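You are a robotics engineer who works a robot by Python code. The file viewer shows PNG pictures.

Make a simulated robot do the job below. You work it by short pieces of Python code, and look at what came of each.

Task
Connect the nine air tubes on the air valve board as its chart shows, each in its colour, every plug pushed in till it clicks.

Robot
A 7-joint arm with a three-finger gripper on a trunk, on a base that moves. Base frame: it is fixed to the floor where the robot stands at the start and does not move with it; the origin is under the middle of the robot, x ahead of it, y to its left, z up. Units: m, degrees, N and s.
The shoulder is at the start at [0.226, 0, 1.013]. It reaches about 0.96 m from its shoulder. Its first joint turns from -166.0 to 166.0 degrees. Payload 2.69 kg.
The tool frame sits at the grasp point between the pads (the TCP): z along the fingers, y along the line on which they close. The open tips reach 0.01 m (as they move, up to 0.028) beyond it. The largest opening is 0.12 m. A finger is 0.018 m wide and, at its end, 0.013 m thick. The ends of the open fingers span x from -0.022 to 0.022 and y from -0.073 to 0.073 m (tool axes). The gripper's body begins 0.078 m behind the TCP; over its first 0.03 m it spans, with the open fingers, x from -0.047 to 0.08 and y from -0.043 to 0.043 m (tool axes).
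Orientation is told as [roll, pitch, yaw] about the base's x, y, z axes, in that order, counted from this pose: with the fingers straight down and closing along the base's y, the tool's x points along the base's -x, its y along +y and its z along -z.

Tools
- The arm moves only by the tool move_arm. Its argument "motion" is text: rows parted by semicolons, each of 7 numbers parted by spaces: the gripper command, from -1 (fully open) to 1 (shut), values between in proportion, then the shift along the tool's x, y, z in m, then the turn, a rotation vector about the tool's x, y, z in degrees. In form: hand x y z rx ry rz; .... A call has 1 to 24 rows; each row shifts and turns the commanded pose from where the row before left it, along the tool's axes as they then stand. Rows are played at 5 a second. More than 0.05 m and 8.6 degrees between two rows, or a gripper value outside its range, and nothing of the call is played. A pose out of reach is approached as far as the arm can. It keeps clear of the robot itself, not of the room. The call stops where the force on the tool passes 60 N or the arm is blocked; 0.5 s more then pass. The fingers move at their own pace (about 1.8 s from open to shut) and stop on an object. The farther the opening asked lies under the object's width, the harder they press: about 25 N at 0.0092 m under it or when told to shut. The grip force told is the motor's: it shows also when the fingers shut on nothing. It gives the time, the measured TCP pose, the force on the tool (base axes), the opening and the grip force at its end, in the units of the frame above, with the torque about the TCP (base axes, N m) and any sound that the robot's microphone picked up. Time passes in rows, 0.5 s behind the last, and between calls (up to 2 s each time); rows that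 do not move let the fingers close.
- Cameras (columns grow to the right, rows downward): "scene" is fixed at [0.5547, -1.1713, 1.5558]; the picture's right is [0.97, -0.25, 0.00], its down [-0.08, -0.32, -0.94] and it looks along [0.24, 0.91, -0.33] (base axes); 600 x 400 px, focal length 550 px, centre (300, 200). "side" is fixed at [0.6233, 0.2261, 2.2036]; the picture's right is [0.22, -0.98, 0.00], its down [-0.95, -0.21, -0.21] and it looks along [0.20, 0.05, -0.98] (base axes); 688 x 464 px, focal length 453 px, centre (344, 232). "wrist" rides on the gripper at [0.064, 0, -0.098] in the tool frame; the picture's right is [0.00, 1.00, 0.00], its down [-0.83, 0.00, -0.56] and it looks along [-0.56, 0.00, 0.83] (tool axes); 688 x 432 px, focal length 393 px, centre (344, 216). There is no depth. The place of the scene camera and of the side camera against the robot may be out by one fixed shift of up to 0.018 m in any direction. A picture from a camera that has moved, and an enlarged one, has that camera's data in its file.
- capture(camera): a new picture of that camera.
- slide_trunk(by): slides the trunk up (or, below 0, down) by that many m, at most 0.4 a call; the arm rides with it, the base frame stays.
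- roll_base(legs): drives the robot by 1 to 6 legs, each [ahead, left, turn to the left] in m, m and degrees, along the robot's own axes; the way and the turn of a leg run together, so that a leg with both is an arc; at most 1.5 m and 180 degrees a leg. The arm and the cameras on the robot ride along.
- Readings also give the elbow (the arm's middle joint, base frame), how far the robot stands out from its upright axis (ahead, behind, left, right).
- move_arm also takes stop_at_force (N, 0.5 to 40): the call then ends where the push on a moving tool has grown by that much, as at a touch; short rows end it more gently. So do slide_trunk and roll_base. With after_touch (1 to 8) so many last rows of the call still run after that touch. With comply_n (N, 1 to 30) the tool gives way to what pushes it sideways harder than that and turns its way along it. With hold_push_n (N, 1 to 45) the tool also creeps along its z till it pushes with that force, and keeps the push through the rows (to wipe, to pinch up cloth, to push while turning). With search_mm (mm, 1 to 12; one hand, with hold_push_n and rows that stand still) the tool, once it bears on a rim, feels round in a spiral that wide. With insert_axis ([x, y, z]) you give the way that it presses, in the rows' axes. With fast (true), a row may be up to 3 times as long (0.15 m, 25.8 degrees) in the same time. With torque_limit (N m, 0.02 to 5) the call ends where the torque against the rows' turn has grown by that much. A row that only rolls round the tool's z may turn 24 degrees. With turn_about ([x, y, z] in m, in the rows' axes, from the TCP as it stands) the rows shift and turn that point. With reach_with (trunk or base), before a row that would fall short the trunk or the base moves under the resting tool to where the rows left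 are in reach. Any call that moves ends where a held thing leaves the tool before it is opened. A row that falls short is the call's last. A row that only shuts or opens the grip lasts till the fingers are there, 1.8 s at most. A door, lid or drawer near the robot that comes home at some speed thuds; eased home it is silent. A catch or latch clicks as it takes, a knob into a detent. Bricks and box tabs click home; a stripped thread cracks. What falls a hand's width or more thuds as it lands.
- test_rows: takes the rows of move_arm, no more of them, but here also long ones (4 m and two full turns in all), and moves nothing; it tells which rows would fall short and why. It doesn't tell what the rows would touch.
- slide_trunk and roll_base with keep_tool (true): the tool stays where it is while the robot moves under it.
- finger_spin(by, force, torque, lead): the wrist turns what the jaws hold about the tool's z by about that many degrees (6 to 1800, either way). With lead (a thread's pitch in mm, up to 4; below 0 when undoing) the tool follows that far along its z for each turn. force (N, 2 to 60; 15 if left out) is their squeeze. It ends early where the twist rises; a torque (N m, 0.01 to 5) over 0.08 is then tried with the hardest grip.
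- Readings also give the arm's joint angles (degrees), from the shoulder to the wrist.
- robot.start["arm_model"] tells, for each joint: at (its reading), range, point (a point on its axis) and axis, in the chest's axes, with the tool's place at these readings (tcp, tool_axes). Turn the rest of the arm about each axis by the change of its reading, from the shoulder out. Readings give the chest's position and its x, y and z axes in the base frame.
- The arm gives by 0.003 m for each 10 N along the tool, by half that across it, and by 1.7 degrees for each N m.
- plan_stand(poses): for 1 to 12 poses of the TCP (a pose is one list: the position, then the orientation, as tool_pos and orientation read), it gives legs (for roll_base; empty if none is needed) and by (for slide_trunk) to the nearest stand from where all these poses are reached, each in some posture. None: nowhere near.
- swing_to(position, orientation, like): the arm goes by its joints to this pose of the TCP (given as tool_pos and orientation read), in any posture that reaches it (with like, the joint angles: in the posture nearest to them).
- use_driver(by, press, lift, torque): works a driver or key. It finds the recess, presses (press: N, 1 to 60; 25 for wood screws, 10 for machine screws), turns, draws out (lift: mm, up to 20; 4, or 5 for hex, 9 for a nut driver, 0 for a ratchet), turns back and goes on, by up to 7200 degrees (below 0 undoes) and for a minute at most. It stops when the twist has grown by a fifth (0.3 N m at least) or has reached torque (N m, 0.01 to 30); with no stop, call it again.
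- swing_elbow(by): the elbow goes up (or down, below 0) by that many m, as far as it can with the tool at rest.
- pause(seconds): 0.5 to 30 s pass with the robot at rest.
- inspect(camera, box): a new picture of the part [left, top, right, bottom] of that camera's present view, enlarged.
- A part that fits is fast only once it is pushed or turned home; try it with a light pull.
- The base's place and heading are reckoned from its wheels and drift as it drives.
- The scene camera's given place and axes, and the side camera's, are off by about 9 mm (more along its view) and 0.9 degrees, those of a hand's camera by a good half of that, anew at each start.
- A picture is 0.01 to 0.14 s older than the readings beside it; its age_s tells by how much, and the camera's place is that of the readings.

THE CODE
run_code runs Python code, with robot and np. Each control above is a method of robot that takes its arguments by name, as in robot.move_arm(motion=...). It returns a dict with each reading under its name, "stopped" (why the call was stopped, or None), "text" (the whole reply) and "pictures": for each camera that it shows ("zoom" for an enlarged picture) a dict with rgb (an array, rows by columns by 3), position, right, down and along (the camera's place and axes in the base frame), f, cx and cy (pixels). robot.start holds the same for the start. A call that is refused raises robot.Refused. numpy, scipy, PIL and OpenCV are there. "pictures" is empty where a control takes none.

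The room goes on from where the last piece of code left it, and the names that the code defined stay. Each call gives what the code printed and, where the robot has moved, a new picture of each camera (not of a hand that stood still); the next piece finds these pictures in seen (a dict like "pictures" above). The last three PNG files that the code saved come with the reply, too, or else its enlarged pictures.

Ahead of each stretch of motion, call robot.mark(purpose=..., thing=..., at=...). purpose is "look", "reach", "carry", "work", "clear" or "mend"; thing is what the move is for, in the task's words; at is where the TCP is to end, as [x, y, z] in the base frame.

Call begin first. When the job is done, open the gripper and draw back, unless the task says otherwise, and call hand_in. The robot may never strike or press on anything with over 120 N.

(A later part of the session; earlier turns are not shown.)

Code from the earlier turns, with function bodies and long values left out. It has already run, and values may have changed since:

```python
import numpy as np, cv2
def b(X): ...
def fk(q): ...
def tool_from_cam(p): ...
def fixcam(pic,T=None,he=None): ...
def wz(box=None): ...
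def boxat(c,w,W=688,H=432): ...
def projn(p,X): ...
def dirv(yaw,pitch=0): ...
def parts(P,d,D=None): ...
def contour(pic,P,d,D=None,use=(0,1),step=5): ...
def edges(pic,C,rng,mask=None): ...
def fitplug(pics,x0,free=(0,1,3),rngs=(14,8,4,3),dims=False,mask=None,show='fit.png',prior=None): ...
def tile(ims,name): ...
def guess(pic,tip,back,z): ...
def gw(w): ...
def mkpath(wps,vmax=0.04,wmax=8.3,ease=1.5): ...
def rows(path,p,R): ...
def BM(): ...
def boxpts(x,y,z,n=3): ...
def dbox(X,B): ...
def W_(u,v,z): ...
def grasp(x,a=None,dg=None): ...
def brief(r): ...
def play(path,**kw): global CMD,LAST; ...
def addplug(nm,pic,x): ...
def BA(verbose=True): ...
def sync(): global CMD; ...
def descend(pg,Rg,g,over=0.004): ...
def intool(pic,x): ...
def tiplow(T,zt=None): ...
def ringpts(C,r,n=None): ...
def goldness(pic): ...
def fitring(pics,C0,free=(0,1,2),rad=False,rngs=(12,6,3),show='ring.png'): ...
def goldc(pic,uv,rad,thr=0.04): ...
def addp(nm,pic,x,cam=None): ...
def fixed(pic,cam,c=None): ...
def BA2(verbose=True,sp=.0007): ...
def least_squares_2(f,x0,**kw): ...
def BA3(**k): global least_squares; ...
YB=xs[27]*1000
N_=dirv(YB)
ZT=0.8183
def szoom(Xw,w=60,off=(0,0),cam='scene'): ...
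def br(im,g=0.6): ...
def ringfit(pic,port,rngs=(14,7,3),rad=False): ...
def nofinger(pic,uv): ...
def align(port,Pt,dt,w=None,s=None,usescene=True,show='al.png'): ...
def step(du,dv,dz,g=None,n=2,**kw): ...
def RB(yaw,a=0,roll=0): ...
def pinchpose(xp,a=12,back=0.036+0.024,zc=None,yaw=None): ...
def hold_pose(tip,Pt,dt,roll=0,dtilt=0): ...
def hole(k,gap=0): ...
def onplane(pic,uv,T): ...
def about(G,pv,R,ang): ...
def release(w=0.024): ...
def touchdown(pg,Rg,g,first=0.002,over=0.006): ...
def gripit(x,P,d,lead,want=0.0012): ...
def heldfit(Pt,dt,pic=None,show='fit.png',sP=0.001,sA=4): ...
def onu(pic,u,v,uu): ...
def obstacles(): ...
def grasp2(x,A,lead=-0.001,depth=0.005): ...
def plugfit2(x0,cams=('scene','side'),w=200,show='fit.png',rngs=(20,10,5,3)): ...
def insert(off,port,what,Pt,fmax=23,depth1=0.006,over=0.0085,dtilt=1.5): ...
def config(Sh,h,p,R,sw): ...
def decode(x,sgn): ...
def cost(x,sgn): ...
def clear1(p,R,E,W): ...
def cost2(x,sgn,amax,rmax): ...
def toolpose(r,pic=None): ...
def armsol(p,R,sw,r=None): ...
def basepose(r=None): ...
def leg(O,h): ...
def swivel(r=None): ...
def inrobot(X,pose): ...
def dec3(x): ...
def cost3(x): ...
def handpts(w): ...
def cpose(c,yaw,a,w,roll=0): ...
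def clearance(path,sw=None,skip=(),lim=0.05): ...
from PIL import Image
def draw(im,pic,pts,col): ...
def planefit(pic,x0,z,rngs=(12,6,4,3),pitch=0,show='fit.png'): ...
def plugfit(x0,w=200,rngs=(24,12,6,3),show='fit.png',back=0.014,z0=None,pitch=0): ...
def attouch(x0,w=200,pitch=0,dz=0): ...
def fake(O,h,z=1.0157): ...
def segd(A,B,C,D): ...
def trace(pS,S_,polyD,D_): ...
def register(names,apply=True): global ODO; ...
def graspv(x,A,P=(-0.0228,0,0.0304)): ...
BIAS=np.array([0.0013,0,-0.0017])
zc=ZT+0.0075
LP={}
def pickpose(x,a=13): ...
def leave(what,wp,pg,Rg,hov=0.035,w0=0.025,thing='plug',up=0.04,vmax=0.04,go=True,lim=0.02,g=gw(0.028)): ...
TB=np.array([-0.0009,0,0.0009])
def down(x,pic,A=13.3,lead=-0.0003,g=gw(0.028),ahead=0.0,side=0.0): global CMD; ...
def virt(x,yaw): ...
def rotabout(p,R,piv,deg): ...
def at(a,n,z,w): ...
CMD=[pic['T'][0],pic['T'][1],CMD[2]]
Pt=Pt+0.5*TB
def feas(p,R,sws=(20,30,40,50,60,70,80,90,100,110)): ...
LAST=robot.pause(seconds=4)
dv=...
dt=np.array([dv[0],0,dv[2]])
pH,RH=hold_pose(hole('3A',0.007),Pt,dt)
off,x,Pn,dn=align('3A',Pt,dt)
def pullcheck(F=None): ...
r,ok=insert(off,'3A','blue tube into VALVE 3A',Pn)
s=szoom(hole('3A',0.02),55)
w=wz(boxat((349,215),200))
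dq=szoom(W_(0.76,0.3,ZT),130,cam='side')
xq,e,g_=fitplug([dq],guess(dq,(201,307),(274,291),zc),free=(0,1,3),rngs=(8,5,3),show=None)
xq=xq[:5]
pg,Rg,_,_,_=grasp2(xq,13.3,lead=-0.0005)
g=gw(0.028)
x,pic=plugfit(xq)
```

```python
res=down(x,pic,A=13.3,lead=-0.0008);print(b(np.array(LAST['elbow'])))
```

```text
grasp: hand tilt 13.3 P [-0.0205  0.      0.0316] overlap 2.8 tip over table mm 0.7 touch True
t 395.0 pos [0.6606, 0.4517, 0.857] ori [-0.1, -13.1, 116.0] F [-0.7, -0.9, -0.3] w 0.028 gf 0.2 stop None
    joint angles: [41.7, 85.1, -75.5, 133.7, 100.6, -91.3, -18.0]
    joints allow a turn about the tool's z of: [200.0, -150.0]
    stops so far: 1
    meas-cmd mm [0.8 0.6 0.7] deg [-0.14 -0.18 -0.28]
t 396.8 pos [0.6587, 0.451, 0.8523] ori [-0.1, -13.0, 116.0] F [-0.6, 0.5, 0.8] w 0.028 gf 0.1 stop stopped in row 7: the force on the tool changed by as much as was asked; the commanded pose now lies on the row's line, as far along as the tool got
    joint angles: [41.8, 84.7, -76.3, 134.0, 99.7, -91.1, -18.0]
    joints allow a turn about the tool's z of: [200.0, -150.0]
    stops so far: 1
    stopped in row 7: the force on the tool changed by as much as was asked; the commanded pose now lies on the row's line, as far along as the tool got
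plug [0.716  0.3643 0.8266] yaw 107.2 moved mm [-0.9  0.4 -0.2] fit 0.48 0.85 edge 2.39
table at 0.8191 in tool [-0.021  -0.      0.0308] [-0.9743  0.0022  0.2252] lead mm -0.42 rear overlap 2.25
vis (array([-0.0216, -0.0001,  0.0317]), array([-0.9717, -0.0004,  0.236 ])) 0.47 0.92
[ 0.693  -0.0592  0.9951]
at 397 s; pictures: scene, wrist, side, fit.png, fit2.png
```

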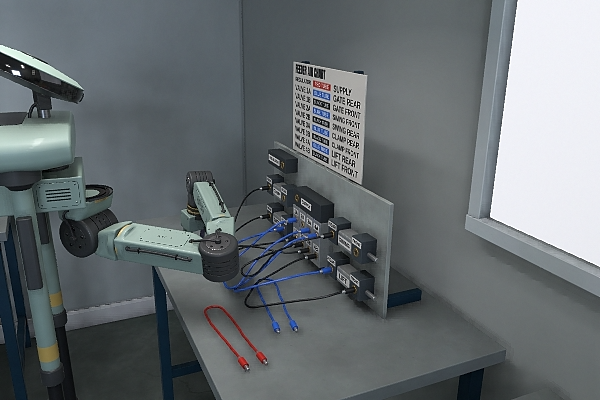

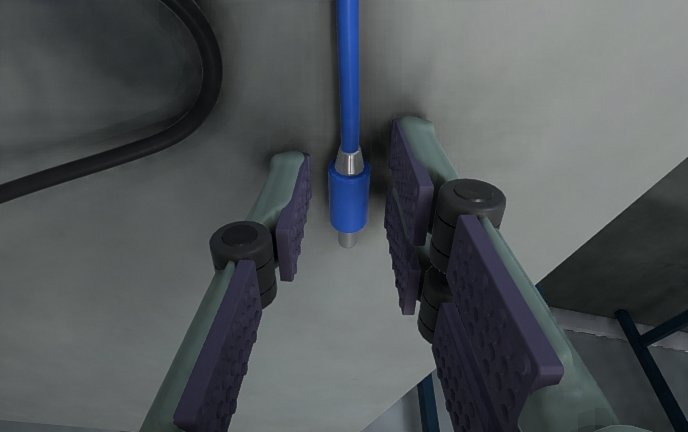

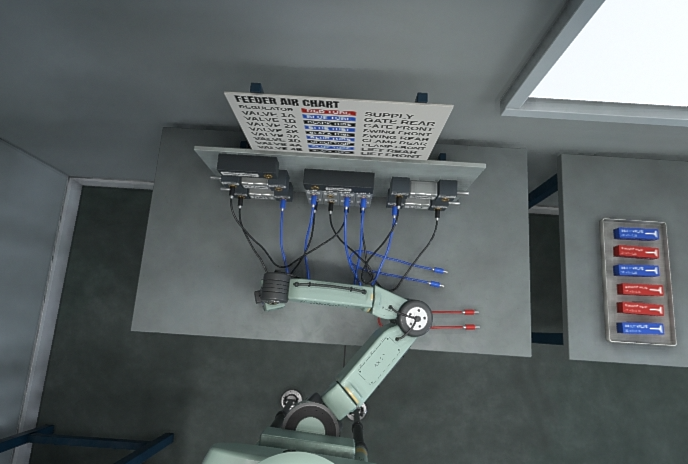

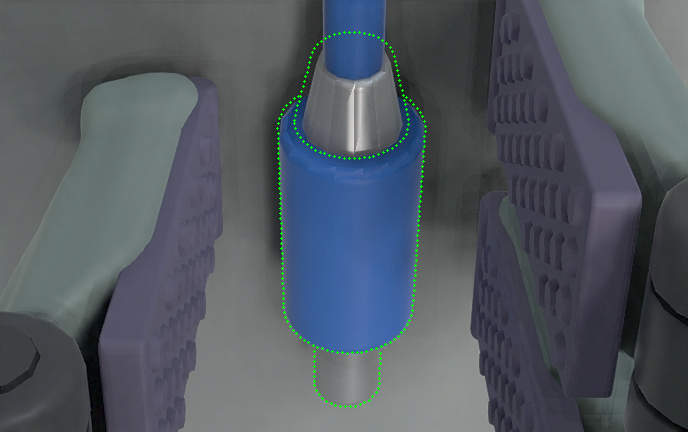

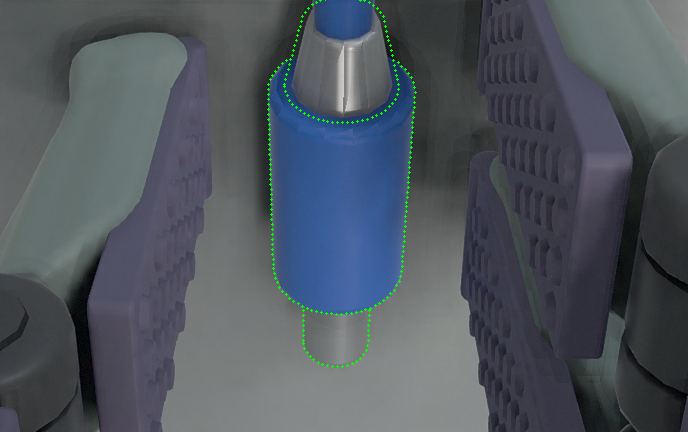

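```python
Pt,dt=gripit(*res,want=-0.0011);Pt=Pt+TB
pH,RH=hold_pose(hole('clampR',0.007),Pt,dt)
robot.mark(purpose='carry',thing='blue tube plug',at=list(map(float,pH)))
p0,Rr,_=CMD
path=mkpath([tuple(CMD),(p0+[0,0,0.04]-0.004*N_,Rr,1),(W_(0.745,0.32,0.99),RB(85,13.3),1),(W_(0.87,0.315,1.025),RB(30,13.3),1),(pH-0.02*N_,RH,1)],vmax=0.02,wmax=6.5,ease=2)
clearance(path+[(pH+0.021*N_,RH,1)],lim=0.03);play(path);print(swivel())
Pv,dv,_=heldfit(Pt,dt)
sq=szoom(W_(0.86,0.25,0.9),150);Image.fromarray(br(sq['rgb'])).save('b.png')
```

```text
t 397.7 pos [0.6587, 0.451, 0.8522] ori [-0.1, -13.0, 116.0] F [-0.5, -0.3, 0.4] w 0.0145 gf 24.8 stop None
    joint angles: [41.8, 84.7, -76.3, 134.0, 99.7, -91.1, -18.0]
    joints allow a turn about the tool's z of: [200.0, -150.0]
    stops so far: 1
    meas-cmd mm [ 0.1 -0.8  0.3] deg [-0.06  0.08 -0.16]
clear {'fing': (0.0, 'cylLhi', 23), 'link': (0.019, 'reg', 23), 'body': (0.019, 'reg', 23), 'box': (0.001, 'reg', 23)}
q min [  21.   85.  -76.   83.   86. -108.  -17.] max [ 42. 100. -57. 134. 114. -91.  63.]
t 402.7 pos [0.8914, 0.4685, 1.0085] ori [0.0, -12.9, 8.9] F [0.2, -0.5, -0.2] w 0.0145 gf 24.4 stop None
    joint angles: [28.9, 111.1, -77.3, 91.8, 100.3, -95.3, 62.1]
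    joints allow a turn about the tool's z of: [110.0, -230.0]
    stops so far: 1
    meas-cmd mm [ 1.2 -2.4 -1.7] deg [-0.02  0.11 -0.15]
97.2516986046685
held: P [-0.0224  0.0009  0.0324] d [-0.9732  0.0366  0.2268] tilt 13.1 rear [ 0.0049 -0.0002  0.026 ] fit 0.44 0.9
at 403 s; pictures: scene, wrist, side, fit.png, b.png
```

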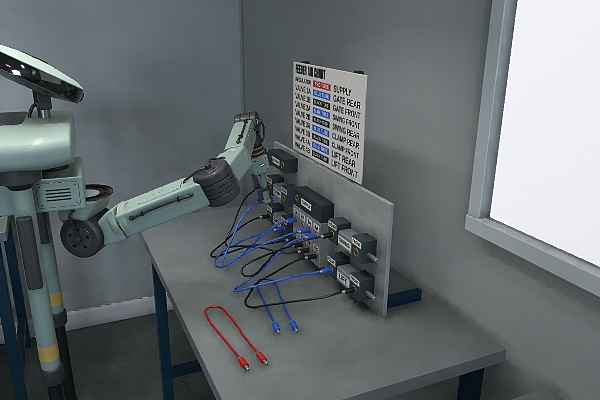

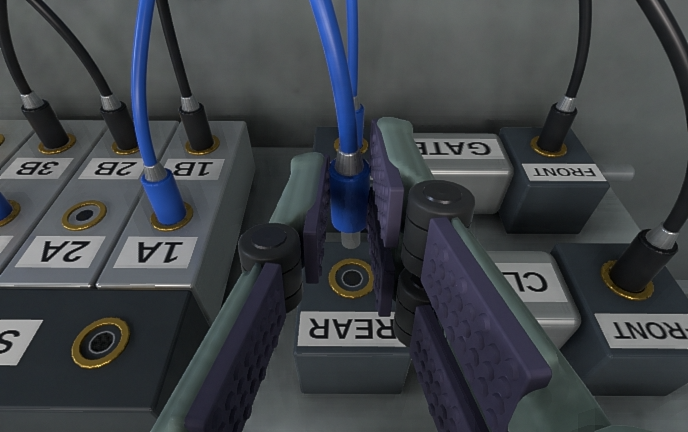

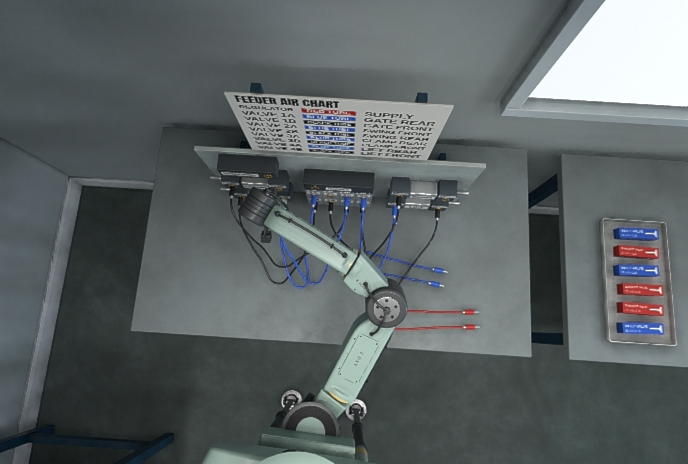

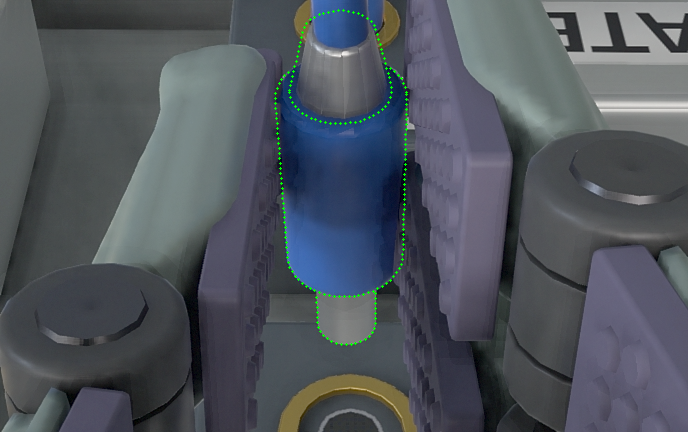

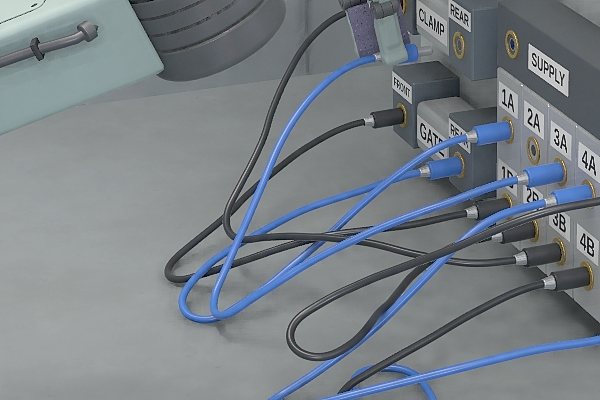

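```python
Pt=Pv+0.6*BIAS;dt=np.array([dv[0],0.028,dv[2]])
pH,RH=hold_pose(hole('clampR',0.007),Pt,dt)
play(mkpath([tuple(CMD),(pH,RH,1)],vmax=0.012,ease=1.5))
off,x,Pn,dn=align('clampR',Pt,dt)
```

```text
t 403.5 pos [0.9098, 0.4718, 1.0092] ori [0.1, -12.9, 7.6] F [0.1, 0.3, -1.0] w 0.0145 gf 24.4 stop None
    joint angles: [27.1, 111.6, -79.1, 87.5, 100.0, -94.8, 60.6]
    joints allow a turn about the tool's z of: [110.0, -230.0]
    stops so far: 1
    meas-cmd mm [ 0.1 -2.2 -0.7] deg [0.07 0.23 0.18]
 ring off mm [ 1.31 -1.56] 53 0.63
 ring off mm [-0.04 -0.1 ] 94 0.02
tip - hole mm (in,left,up) [-7.18 -2.48  0.01] yaw 0.7 pitch -0.4 fit 0.46 0.92 | held [-0.022   0.0009  0.0319] [-0.9726  0.0337  0.2299]
at 404 s; pictures: scene, wrist, side, al.png
```

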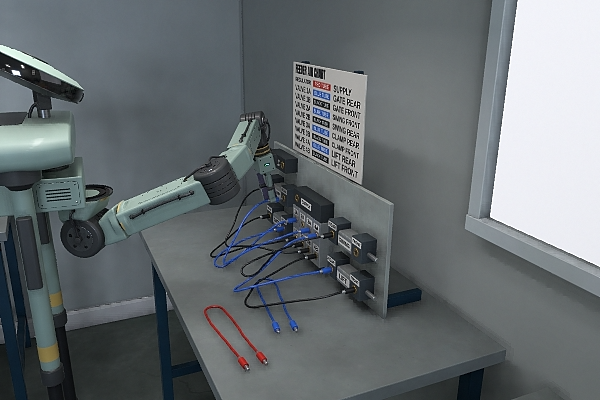

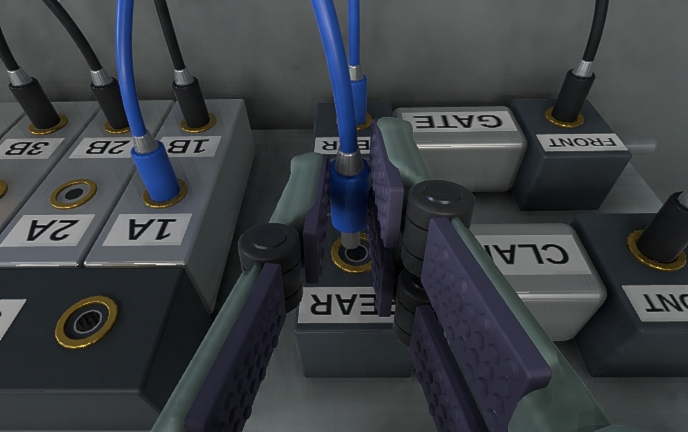

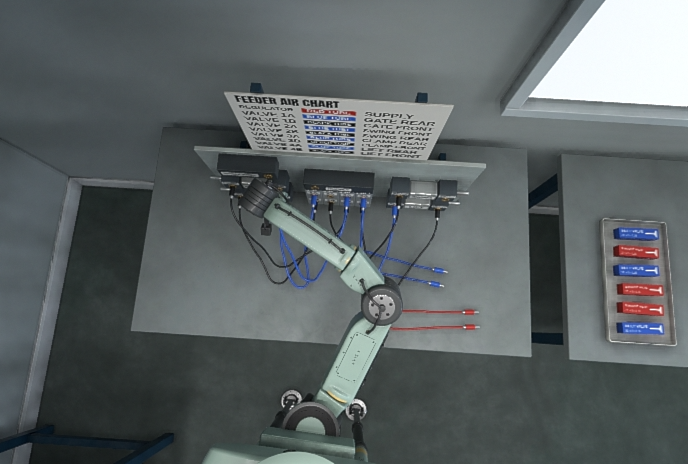

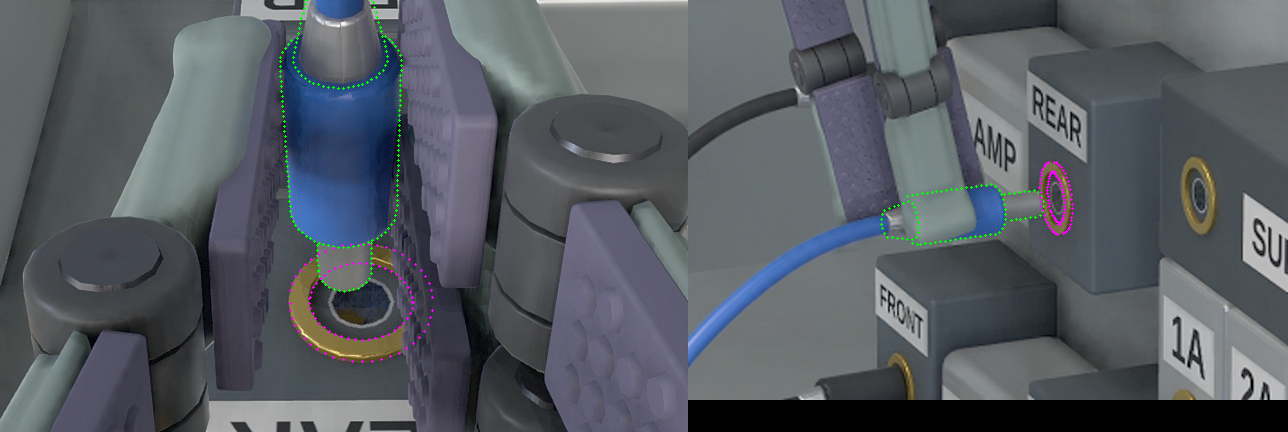

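```python
import inspect as _i
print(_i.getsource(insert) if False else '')
r,ok=insert(off,'clampR','blue tube into CLAMP REAR',Pn)
print(ok)
if ok:
    pullcheck()
```

```text
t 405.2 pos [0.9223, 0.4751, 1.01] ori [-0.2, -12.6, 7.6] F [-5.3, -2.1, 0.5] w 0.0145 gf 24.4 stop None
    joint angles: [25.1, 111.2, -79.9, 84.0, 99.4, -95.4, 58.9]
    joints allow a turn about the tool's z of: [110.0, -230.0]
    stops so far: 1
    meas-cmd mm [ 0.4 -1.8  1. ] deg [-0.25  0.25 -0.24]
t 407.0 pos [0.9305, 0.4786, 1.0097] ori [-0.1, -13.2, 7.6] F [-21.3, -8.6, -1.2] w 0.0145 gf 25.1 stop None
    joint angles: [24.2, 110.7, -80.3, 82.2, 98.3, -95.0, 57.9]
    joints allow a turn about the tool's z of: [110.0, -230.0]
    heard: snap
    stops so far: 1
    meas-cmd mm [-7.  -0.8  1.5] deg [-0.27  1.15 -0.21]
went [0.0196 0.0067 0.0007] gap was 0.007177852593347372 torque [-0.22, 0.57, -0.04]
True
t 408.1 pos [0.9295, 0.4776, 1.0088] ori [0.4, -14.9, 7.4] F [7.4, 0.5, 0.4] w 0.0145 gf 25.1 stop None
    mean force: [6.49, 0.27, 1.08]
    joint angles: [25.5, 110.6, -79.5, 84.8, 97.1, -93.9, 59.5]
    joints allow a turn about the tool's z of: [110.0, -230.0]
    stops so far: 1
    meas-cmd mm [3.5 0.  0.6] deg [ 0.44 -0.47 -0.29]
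at 408 s; pictures: scene, wrist, side
```

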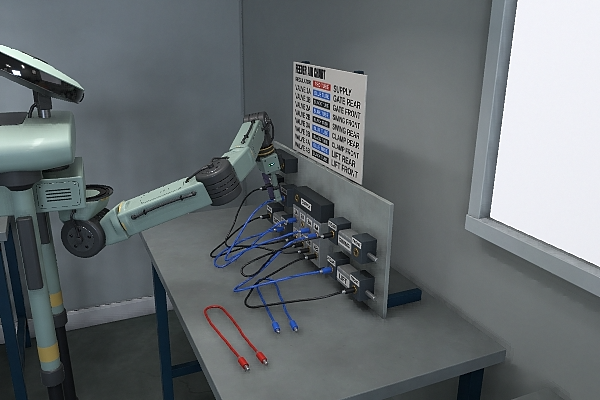

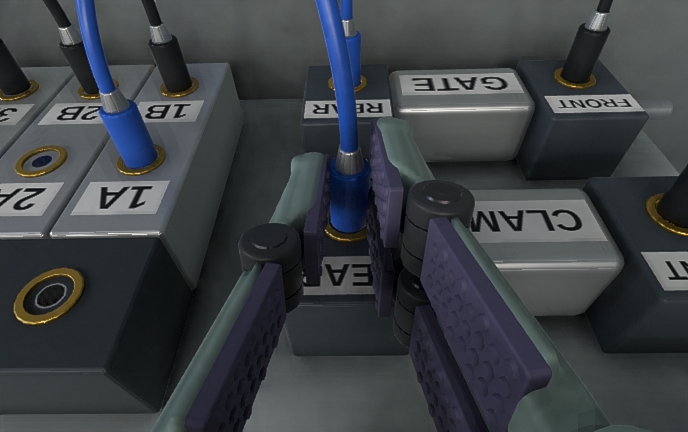

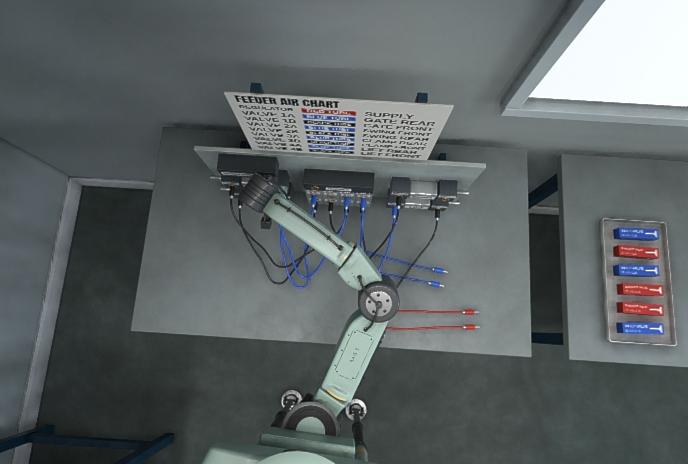

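```python
D1=fixed(robot.inspect(camera='side',box=[330,215,500,345])['pictures']['zoom'],'side')
S1=fixed(robot.inspect(camera='scene',box=[190,180,400,380])['pictures']['zoom'],'scene')
Image.fromarray(br(D1['rgb'],.7)).save('d.png');Image.fromarray(br(S1['rgb'],.7)).save('s.png')
```

```text
at 408 s; pictures: d.png, s.png
```

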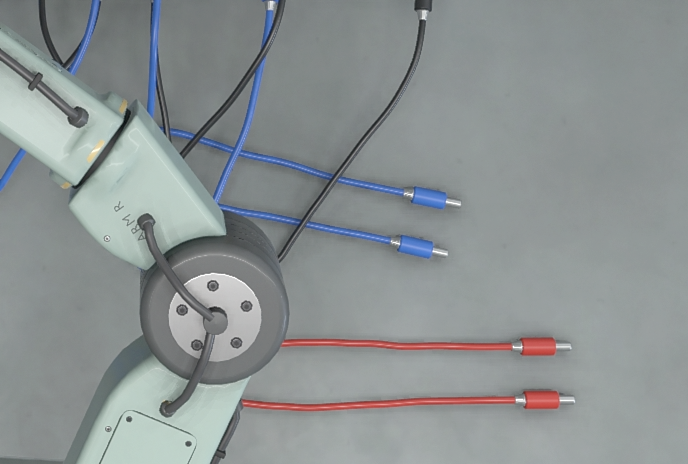

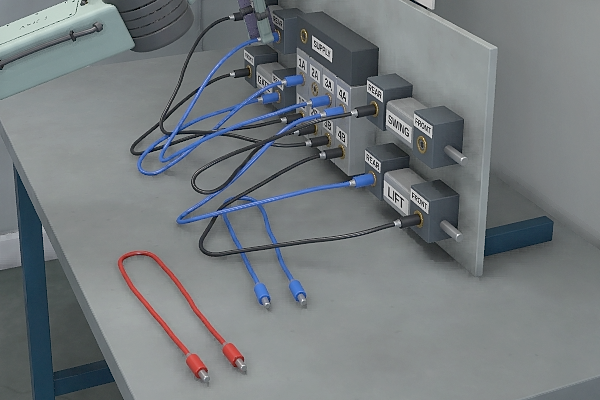

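```python
print(zc,ZT,LP if 'LP' in globals() else None)
def sidefit(u,v,h,w=30):
    X=W_(u,v,zc);pic=szoom(X-0.01*dirv(h+YB),w,cam='side');return pic
xs={}
ims=[]
for nm,tip,back in (('up',(461,204),(412,194)),('lo',(448,254),(400,243)),('r1',(571,346),(522,347)),('r2',(575,400),(525,400))):
    x0=guess(D1,tip,back,zc)
    pic=szoom(np.array(x0[:3])-0.01*dirv(x0[3]),40,cam='side')
    x,e,g=fitplug([pic],x0,free=(0,1,3),rngs=(10,6,3),show='t.png');xs[nm]=x[:5]
    ims.append(np.array(Image.open('t.png').convert('RGB').resize((344,232))))
    print(nm,b(x[:3]).round(4),round(x[3]-YB,1),round(e,2))
Image.fromarray(np.vstack([np.hstack(ims[:2]),np.hstack(ims[2:])])).save('t.png')
pg,Rg,P,d,_=grasp2(xs['up'],5.5,lead=-0.0012)
print(swivel())
for p,R in [(pg,Rg),(W_(.83,-.36,.88),RB(-95,8)),(W_(.82,-.27,.85),RB(-110,5.5)),(W_(.82,-.27,.85),RB(-120,5.5)),(W_(.82,-.27,.85),RB(-90,5.5))]:
    print(b(p).round(3),feas(p,R))
    for sw in (30,50,70,90):
        s_=armsol(p,R,sw)
        if s_: print('   ',sw,s_[0].round(0),b(s_[1]).round(2))
```

```text
0.8258 0.8183 {'kLo': array([   0.8409,    0.6283,    0.8258, -114.3012,    0.    ]), 'kLi': array([   0.8809,    0.6101,    0.8258, -114.3326,    0.    ]), 'kFu': array([  0.6949,   0.3783,   0.8258, -66.5054,   0.    ]), 'kFl': array([  0.6538,   0.3628,   0.8258, -66.4098,   0.    ]), 'bLu': array([ 0.8075,  0.4513,  0.8258, 73.4703,  0.    ]), 'bLl': array([ 0.7667,  0.466 ,  0.8258, 71.2572,  0.    ]), 'bRr': array([ 0.9189, -0.0233,  0.8258, 78.161 ,  0.    ]), 'bRl': array([ 0.9053, -0.0163,  0.8258, 71.6606,  0.    ]), 'bYu': array([  0.8605,  -0.0449,   0.8258, -92.3086,   0.    ]), 'bYl': array([  0.8163,  -0.0414,   0.8258, -90.5578,   0.    ])}
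up [ 0.8427 -0.18    0.8258] -98.0 0.42
lo [ 0.7997 -0.1694  0.8258] -99.3 0.23
r1 [ 0.7255 -0.2742  0.8258] -86.1 0.38
r2 [ 0.6815 -0.2772  0.8258] -86.3 0.41
grasp: hand tilt 5.5 P [-0.0211  0.      0.0256] overlap 2.8 tip over table mm 0.5 touch True
96.89454635085569
[ 0.846 -0.157  0.849] [70, 80, 90, 100, 110]
    30 [  58.   56.  -37.   97.   38. -137.   90.] [ 0.58 -0.1   0.84]
    50 [  70.   67.  -56.   97.   60. -125.  103.] [ 0.54 -0.15  0.89]
    70 [  77.   80.  -71.   97.   76. -112.  109.] [ 0.51 -0.18  0.97]
    90 [ 80.  95. -85.  97.  90. -97. 111.] [ 0.49 -0.18  1.05]
[ 0.83 -0.36  0.88] [60, 70, 80, 90, 100, 110]
    30 [  62.   72.  -31.   62.   29. -121.   58.] [ 0.58 -0.14  0.93]
    50 [  70.   78.  -51.   62.   50. -114.   67.] [ 0.54 -0.17  0.97]
    70 [  76.   87.  -69.   62.   69. -105.   73.] [ 0.52 -0.18  1.01]
    90 [ 78.  97. -86.  62.  87. -95.  75.] [ 0.51 -0.18  1.07]
[ 0.82 -0.27  0.85] [70, 80, 90, 100, 110]
    30 [  64.   61.  -35.   82.   34. -130.   85.] [ 0.56 -0.13  0.87]
    50 [  74.   70.  -54.   82.   56. -121.   97.] [ 0.52 -0.16  0.92]
    70 [  81.   82.  -71.   82.   73. -109.  103.] [ 0.49 -0.18  0.98]
    90 [ 83.  95. -86.  82.  89. -96. 105.] [ 0.47 -0.19  1.05]
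[ 0.82 -0.27  0.85] [70, 80, 90, 100, 110]
    30 [  64.   62.  -34.   81.   33. -131.   95.] [ 0.57 -0.13  0.87]
    50 [  74.   71.  -54.   81.   56. -122.  106.] [ 0.52 -0.16  0.92]
    70 [  80.   82.  -70.   81.   74. -110.  113.] [ 0.49 -0.18  0.98]
    90 [ 83.  95. -86.  81.  89. -97. 115.] [ 0.48 -0.19  1.05]
[ 0.82 -0.27  0.85] [70, 80, 90, 100, 110]
    30 [  65.   61.  -35.   84.   35. -129.   66.] [ 0.56 -0.13  0.87]
    50 [  76.   70.  -54.   84.   56. -120.   77.] [ 0.51 -0.16  0.91]
    70 [  82.   82.  -71.   84.   74. -108.   83.] [ 0.48 -0.18  0.98]
    90 [ 85.  95. -86.  84.  89. -94.  86.] [ 0.46 -0.19  1.05]
at 408 s; pictures: t.png
```

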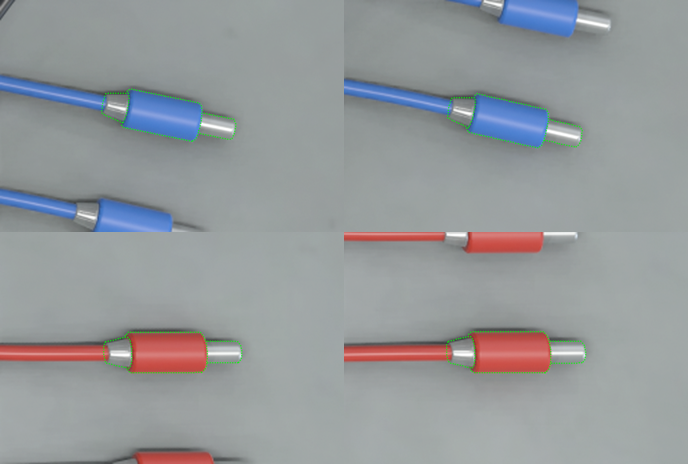

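```python
x=xs['up'];pg,Rg,P,d,_=grasp2(x,5.5,lead=-0.0012)
wp=[(W_(.91,.26,1.09),RB(-12,14),gw(0.028)),(W_(.86,.03,1.07),RB(-58,10),gw(0.028)),(W_(.848,-.14,.96),RB(-92,6),gw(0.028))]
path=leave('blue tube in CLAMP REAR',wp,pg,Rg,thing='blue tube plug for VALVE 2A')
x,pic=plugfit(x)
```

```text
grasp: hand tilt 5.5 P [-0.0211  0.      0.0256] overlap 2.8 tip over table mm 0.5 touch True
t 409.1 pos [0.9279, 0.4784, 1.0092] ori [0.4, -14.9, 7.4] F [0.0, 1.0, -0.1] w 0.0241 gf 0.1 stop None
    mean force: [-0.12, 0.16, 0.18]
    joint angles: [25.5, 110.6, -79.5, 84.9, 97.1, -93.9, 59.5]
    joints allow a turn about the tool's z of: [110.0, -230.0]
    stops so far: 1
    meas-cmd mm [-1.   0.1  0.4] deg [ 0.04 -0.04 -0.1 ]
clear {'fing': (0.004, 'cylLhi', 0), 'box': (0.008, 'reg', 0)}
q min [  25.  100.  -89.   84.   95. -107.   59.] max [ 80. 117. -65. 101. 110. -92. 111.]
t 413.4 pos [0.8527, -0.0197, 0.8851] ori [-0.2, -5.9, -89.1] F [0.5, -0.3, 0.1] w 0.0277 gf 0.0 stop None
    joint angles: [80.7, 100.4, -84.5, 96.2, 95.6, -96.5, 110.2]
    joints allow a turn about the tool's z of: [60.0, -280.0]
    stops so far: 1
    meas-cmd mm [-4.5 -1.3  0.8] deg [-0.4   0.19 -0.18]
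plug [ 0.8453 -0.1792  0.8268] yaw -97.7 moved mm [2.4 1.2 1. ] fit 0.47 0.89 edge 2.36
at 413 s; pictures: scene, wrist, side, fit.png
```

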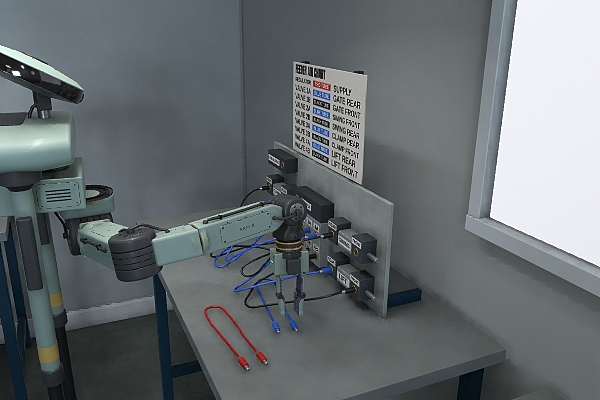

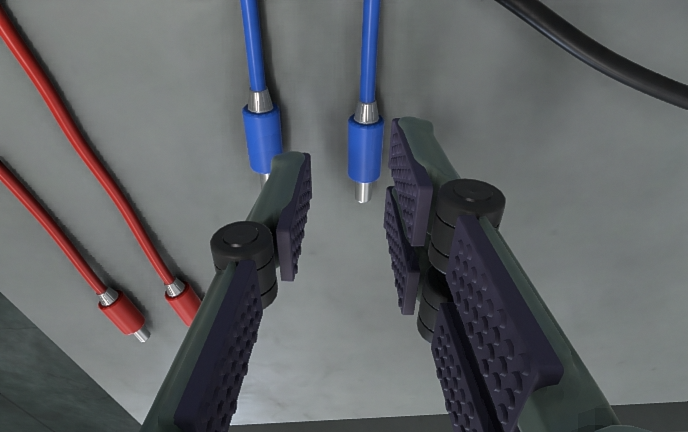

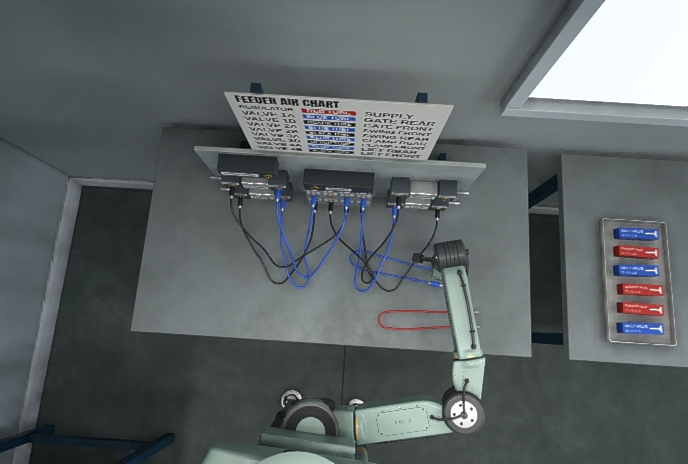

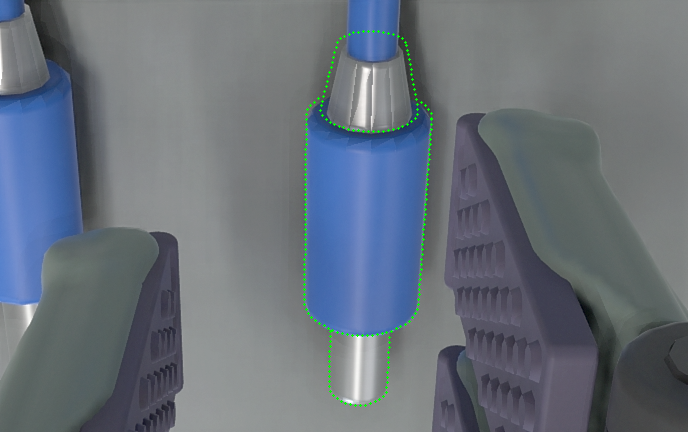

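```python
res=down(x,pic,A=5.5,lead=-0.0008)
```

```text
grasp: hand tilt 5.5 P [-0.0215  0.      0.0257] overlap 2.4 tip over table mm 0.5 touch True
t 414.3 pos [0.86, -0.0174, 0.855] ori [-0.1, -5.5, -89.0] F [0.7, -1.0, 0.8] w 0.0277 gf 0.1 stop None
    joint angles: [79.9, 98.1, -87.1, 96.0, 93.3, -94.0, 110.6]
    joints allow a turn about the tool's z of: [60.0, -280.0]
    stops so far: 1
    meas-cmd mm [ 0.5 -0.7  1.2] deg [-0.   0.1 -0.4]
t 416.4 pos [0.86, -0.0163, 0.8506] ori [0.1, -5.2, -89.0] F [-0.5, 0.3, 1.1] w 0.0277 gf 0.1 stop stopped in row 8: the force on the tool changed by as much as was asked; the commanded pose now lies on the row's line, as far along as the tool got
    joint angles: [79.9, 97.6, -87.3, 96.3, 92.8, -93.7, 110.8]
    joints allow a turn about the tool's z of: [60.0, -280.0]
    stops so far: 1
    stopped in row 8: the force on the tool changed by as much as was asked; the commanded pose now lies on the row's line, as far along as the tool got
plug [ 0.8454 -0.1794  0.8269] yaw -97.6 moved mm [ 0.1 -0.2  0.1] fit 0.48 0.85 edge 2.23
table at 0.8194 in tool [-0.0224  0.0001  0.025 ] [-0.9958  0.0051  0.0913] lead mm 0.05 rear overlap 1.51
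vis (array([-0.0232,  0.0001,  0.0263]), array([-0.9914,  0.0049,  0.1308])) 0.42 0.91
at 416 s; pictures: scene, wrist, side, fit.png, fit2.png
```

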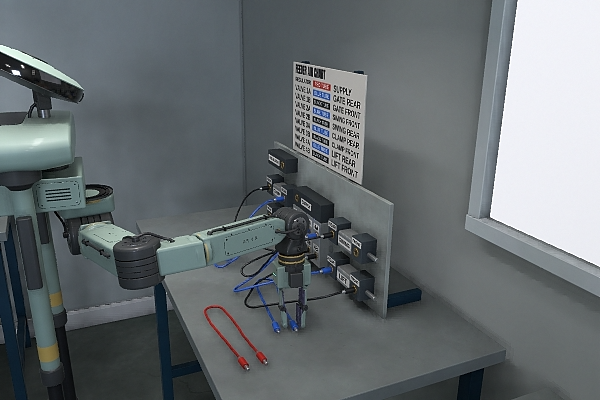

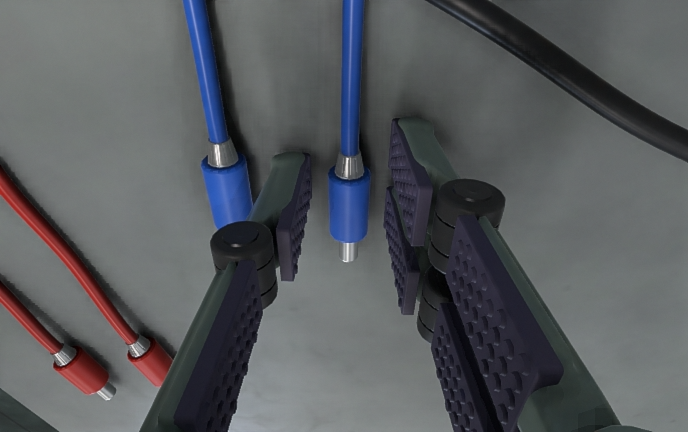

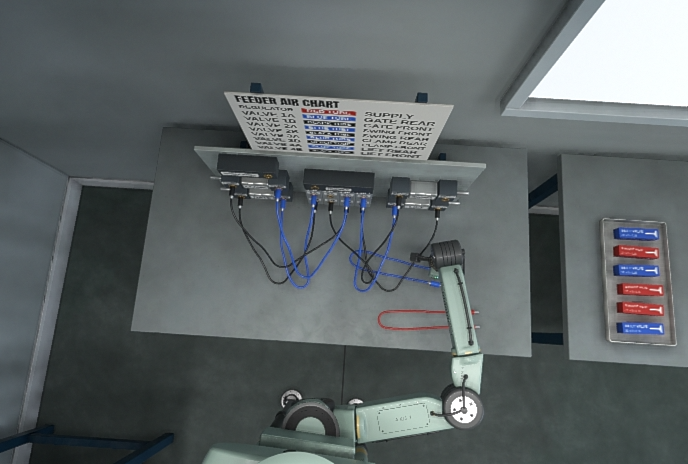

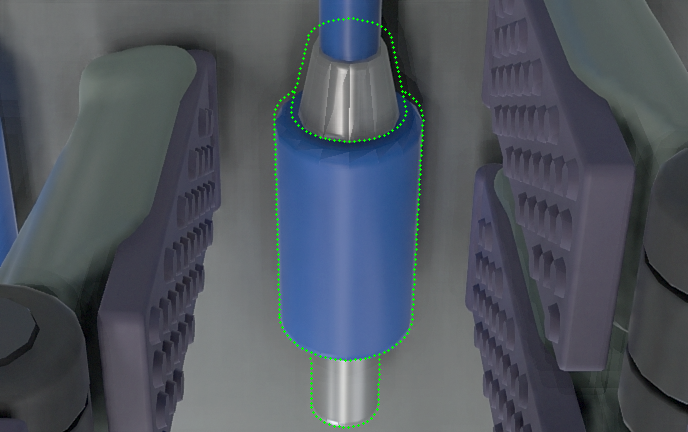

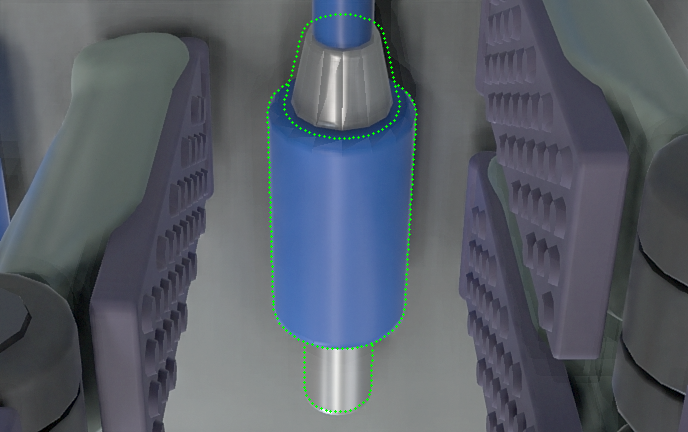

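```python
Pt,dt=gripit(*res,want=-0.0012);print(Pt,dt)
robot.mark(purpose='carry',thing='blue tube to VALVE 2A',at=list(map(float,hold_pose(hole('2A',0.007),Pt,dt)[0])))
p0,Rr=CMD[:2]
path=mkpath([tuple(CMD),(p0+[0,0,0.012]+0.01*dirv(x[3]),Rr,1),(W_(.842,-.26,.875),RB(-93,7),1),(W_(.845,-.335,.91),RB(-88,10),1),(W_(.845,-.345,.97),RB(-82,14),1)],vmax=0.025,ease=2)
clearance(path)
r=play(path)
```

```text
t 417.2 pos [0.8609, -0.0177, 0.8492] ori [-0.2, -5.2, -88.7] F [0.4, -0.7, -0.5] w 0.0142 gf 24.7 stop None
    joint angles: [79.9, 97.5, -87.3, 96.1, 92.8, -93.8, 110.3]
    joints allow a turn about the tool's z of: [60.0, -280.0]
    stops so far: 1
    meas-cmd mm [ 1.3 -0.2 -0.6] deg [0.03 0.23 0.12]
[-0.0211  0.      0.0249] [-0.9958  0.      0.0913]
clear {}
q min [ 78.  98. -87.  64.  89. -96.  65.] max [ 81. 106. -84.  96.  94. -94. 110.]
t 420.2 pos [0.8872, -0.2048, 0.9714] ori [-0.3, -14.0, -72.9] F [-0.3, -0.8, 0.2] w 0.0138 gf 25.4 stop None
    joint angles: [76.9, 106.6, -85.0, 63.4, 89.8, -96.2, 64.7]
    joints allow a turn about the tool's z of: [100.0, -230.0]
    stops so far: 1
    meas-cmd mm [ 1.4 -0.4  1.4] deg [-0.09  0.28 -0.02]
at 420 s; pictures: scene, wrist, side
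```

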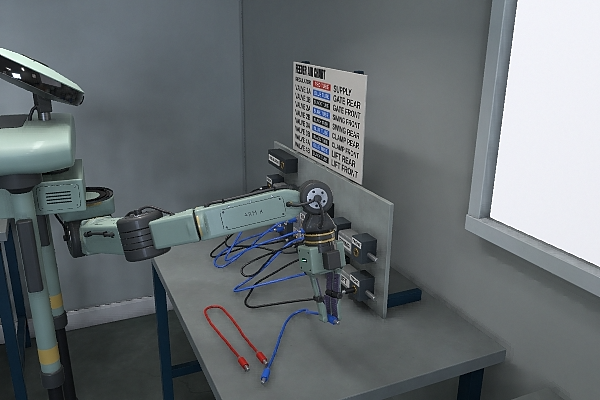

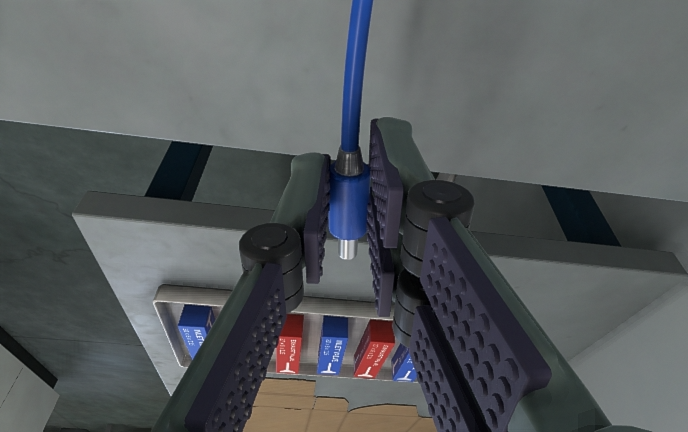

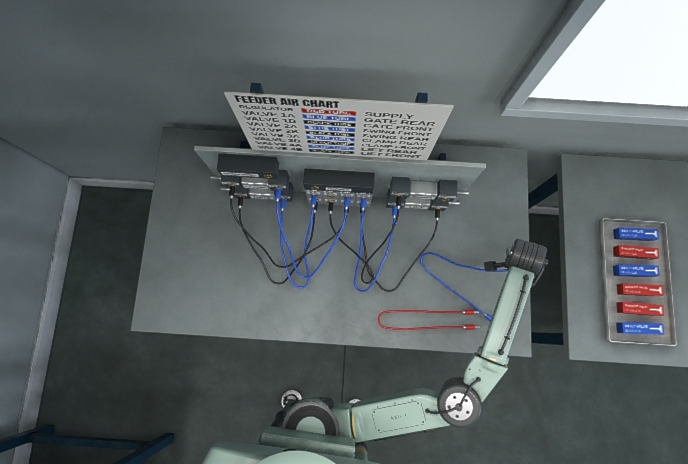

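```python
D1=fixed(robot.inspect(camera='side',box=[390,230,560,360])['pictures']['zoom'],'side')
S1=fixed(robot.inspect(camera='scene',box=[200,280,380,400])['pictures']['zoom'],'scene')
Image.fromarray(br(D1['rgb'],.7)).save('d.png');Image.fromarray(br(S1['rgb'],.7)).save('s.png')
Ph,dh,_=heldfit(Pt,dt)
```

```text
held: P [-0.0218 -0.0001  0.026 ] d [-0.9941 -0.0008  0.1083] tilt 6.2 rear [ 0.006 -0.     0.023] fit 0.49 0.86
at 420 s; pictures: d.png, s.png, fit.png
```

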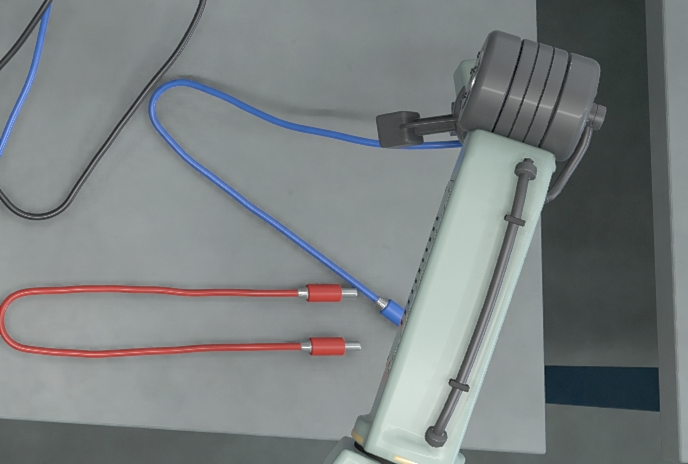

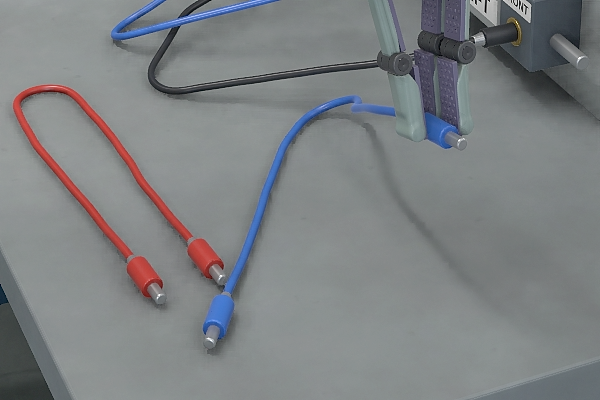

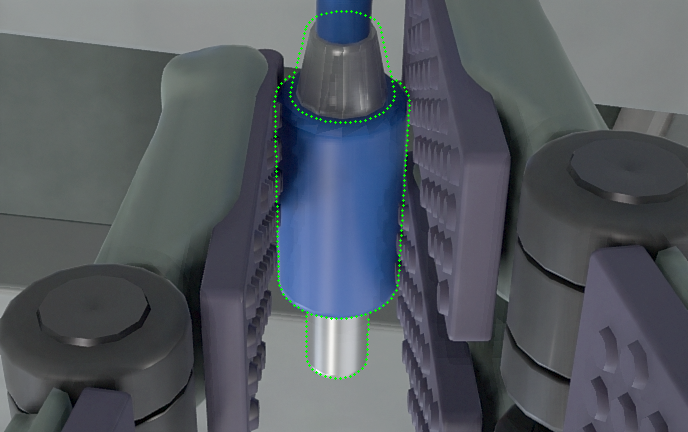

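```python
wps=[tuple(CMD),(W_(.86,-.335,1.10),RB(-55,26),1),(W_(.89,-.29,1.27),RB(-15,46),1),(W_(.87,-.14,1.27),RB(0,44),1),(W_(.855,.04,1.19),RB(5,30),1),(W_(.87,.14,1.10),RB(3,17),1)]
for w in wps: print(feas(w[0],w[1]))
path=mkpath(wps,vmax=0.035,ease=2);print(len(path))
clearance(path)
t=robot.test_rows(motion=';'.join(rows(path[:24],*CMD[:2])))['text'];print(t)
```

```text
[70, 80, 90, 100, 110]
[60, 70, 80, 90, 100]
[20, 30, 40, 50, 60, 70, 80]
[40, 50, 60, 70, 80]
[70, 80, 90]
[80, 90, 100]
26
clear {}
q min [ 63. 107. -84.  55.  90. -98.  -5.] max [ 95. 126. -52. 105. 125. -76.  63.]
every row is in reach
at 420 s; pictures: scene, wrist, side
```

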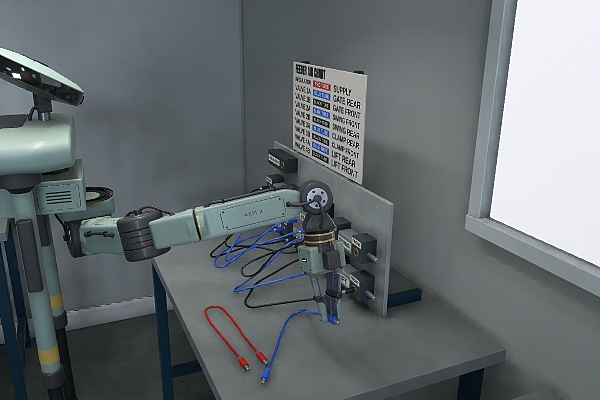

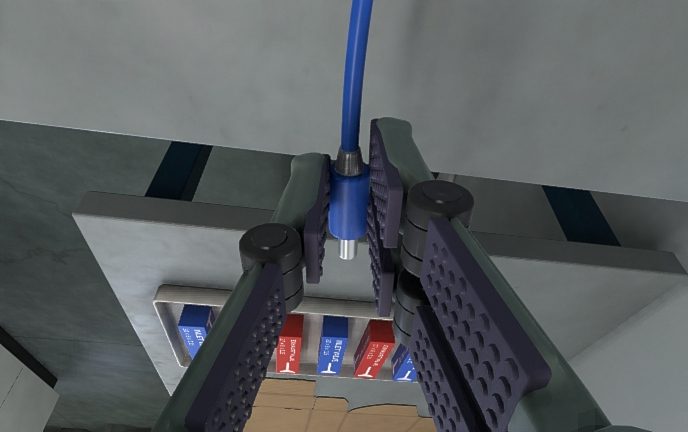

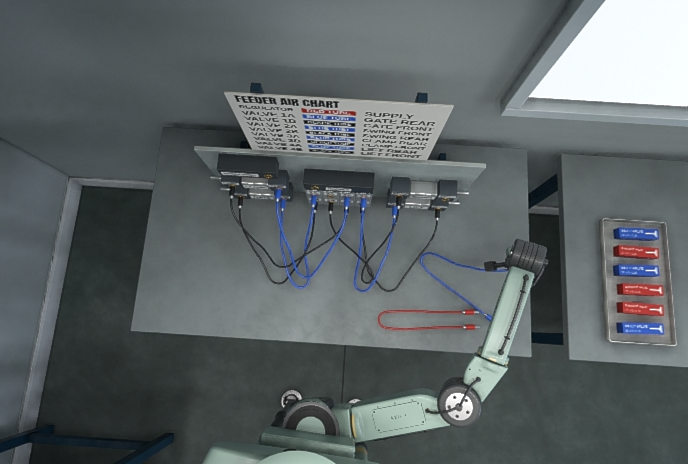

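```python
path=mkpath(wps,vmax=0.04,ease=2);print(len(path))
r=play(path)
print(swivel())
```

```text
24
t 425.4 pos [0.8341, 0.2778, 1.0983] ori [-0.3, -16.7, 12.1] F [0.0, 0.1, -0.7] w 0.0144 gf 24.9 stop None
    joint angles: [62.5, 115.4, -59.2, 105.0, 111.8, -98.4, 45.8]
    joints allow a turn about the tool's z of: [60.0, -220.0]
    stops so far: 1
    meas-cmd mm [-0.1 -0.7 -1.7] deg [-0.34  0.23 -0.04]
94.33245510181577
at 425 s; pictures: scene, wrist, side
```

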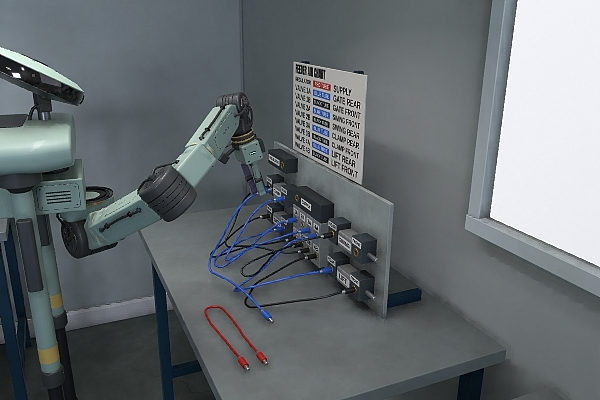

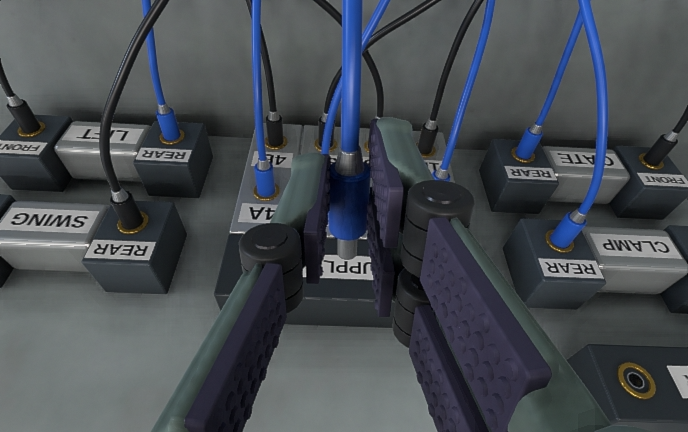

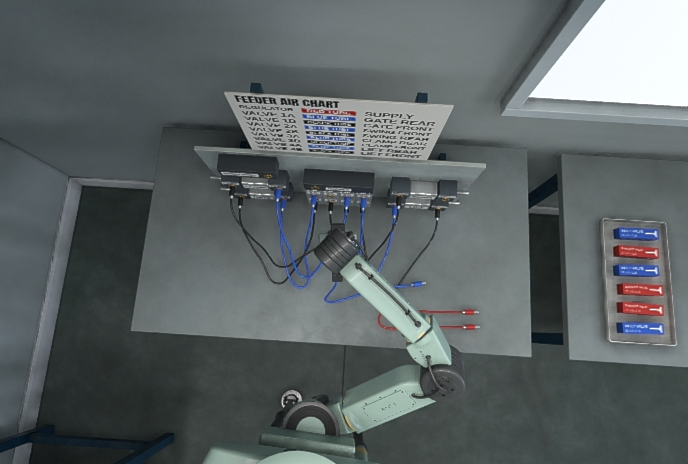

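```python
D1=fixed(robot.inspect(camera='side',box=[300,215,470,330])['pictures']['zoom'],'side')
S1=fixed(robot.inspect(camera='scene',box=[190,220,370,340])['pictures']['zoom'],'scene')
Image.fromarray(br(D1['rgb'],.7)).save('d.png');Image.fromarray(br(S1['rgb'],.7)).save('s.png')
Ph,dh,_=heldfit(Pt,dt)
print(TB,BIAS)
```

```text
held: P [-0.0218 -0.0002  0.0259] d [-0.9948 -0.0047  0.1013] tilt 5.8 rear [ 0.0061 -0.0001  0.0231] fit 0.3 0.88
[-0.0009  0.      0.0009] [ 0.0013  0.     -0.0017]
at 428 s; pictures: d.png, s.png, fit.png
```

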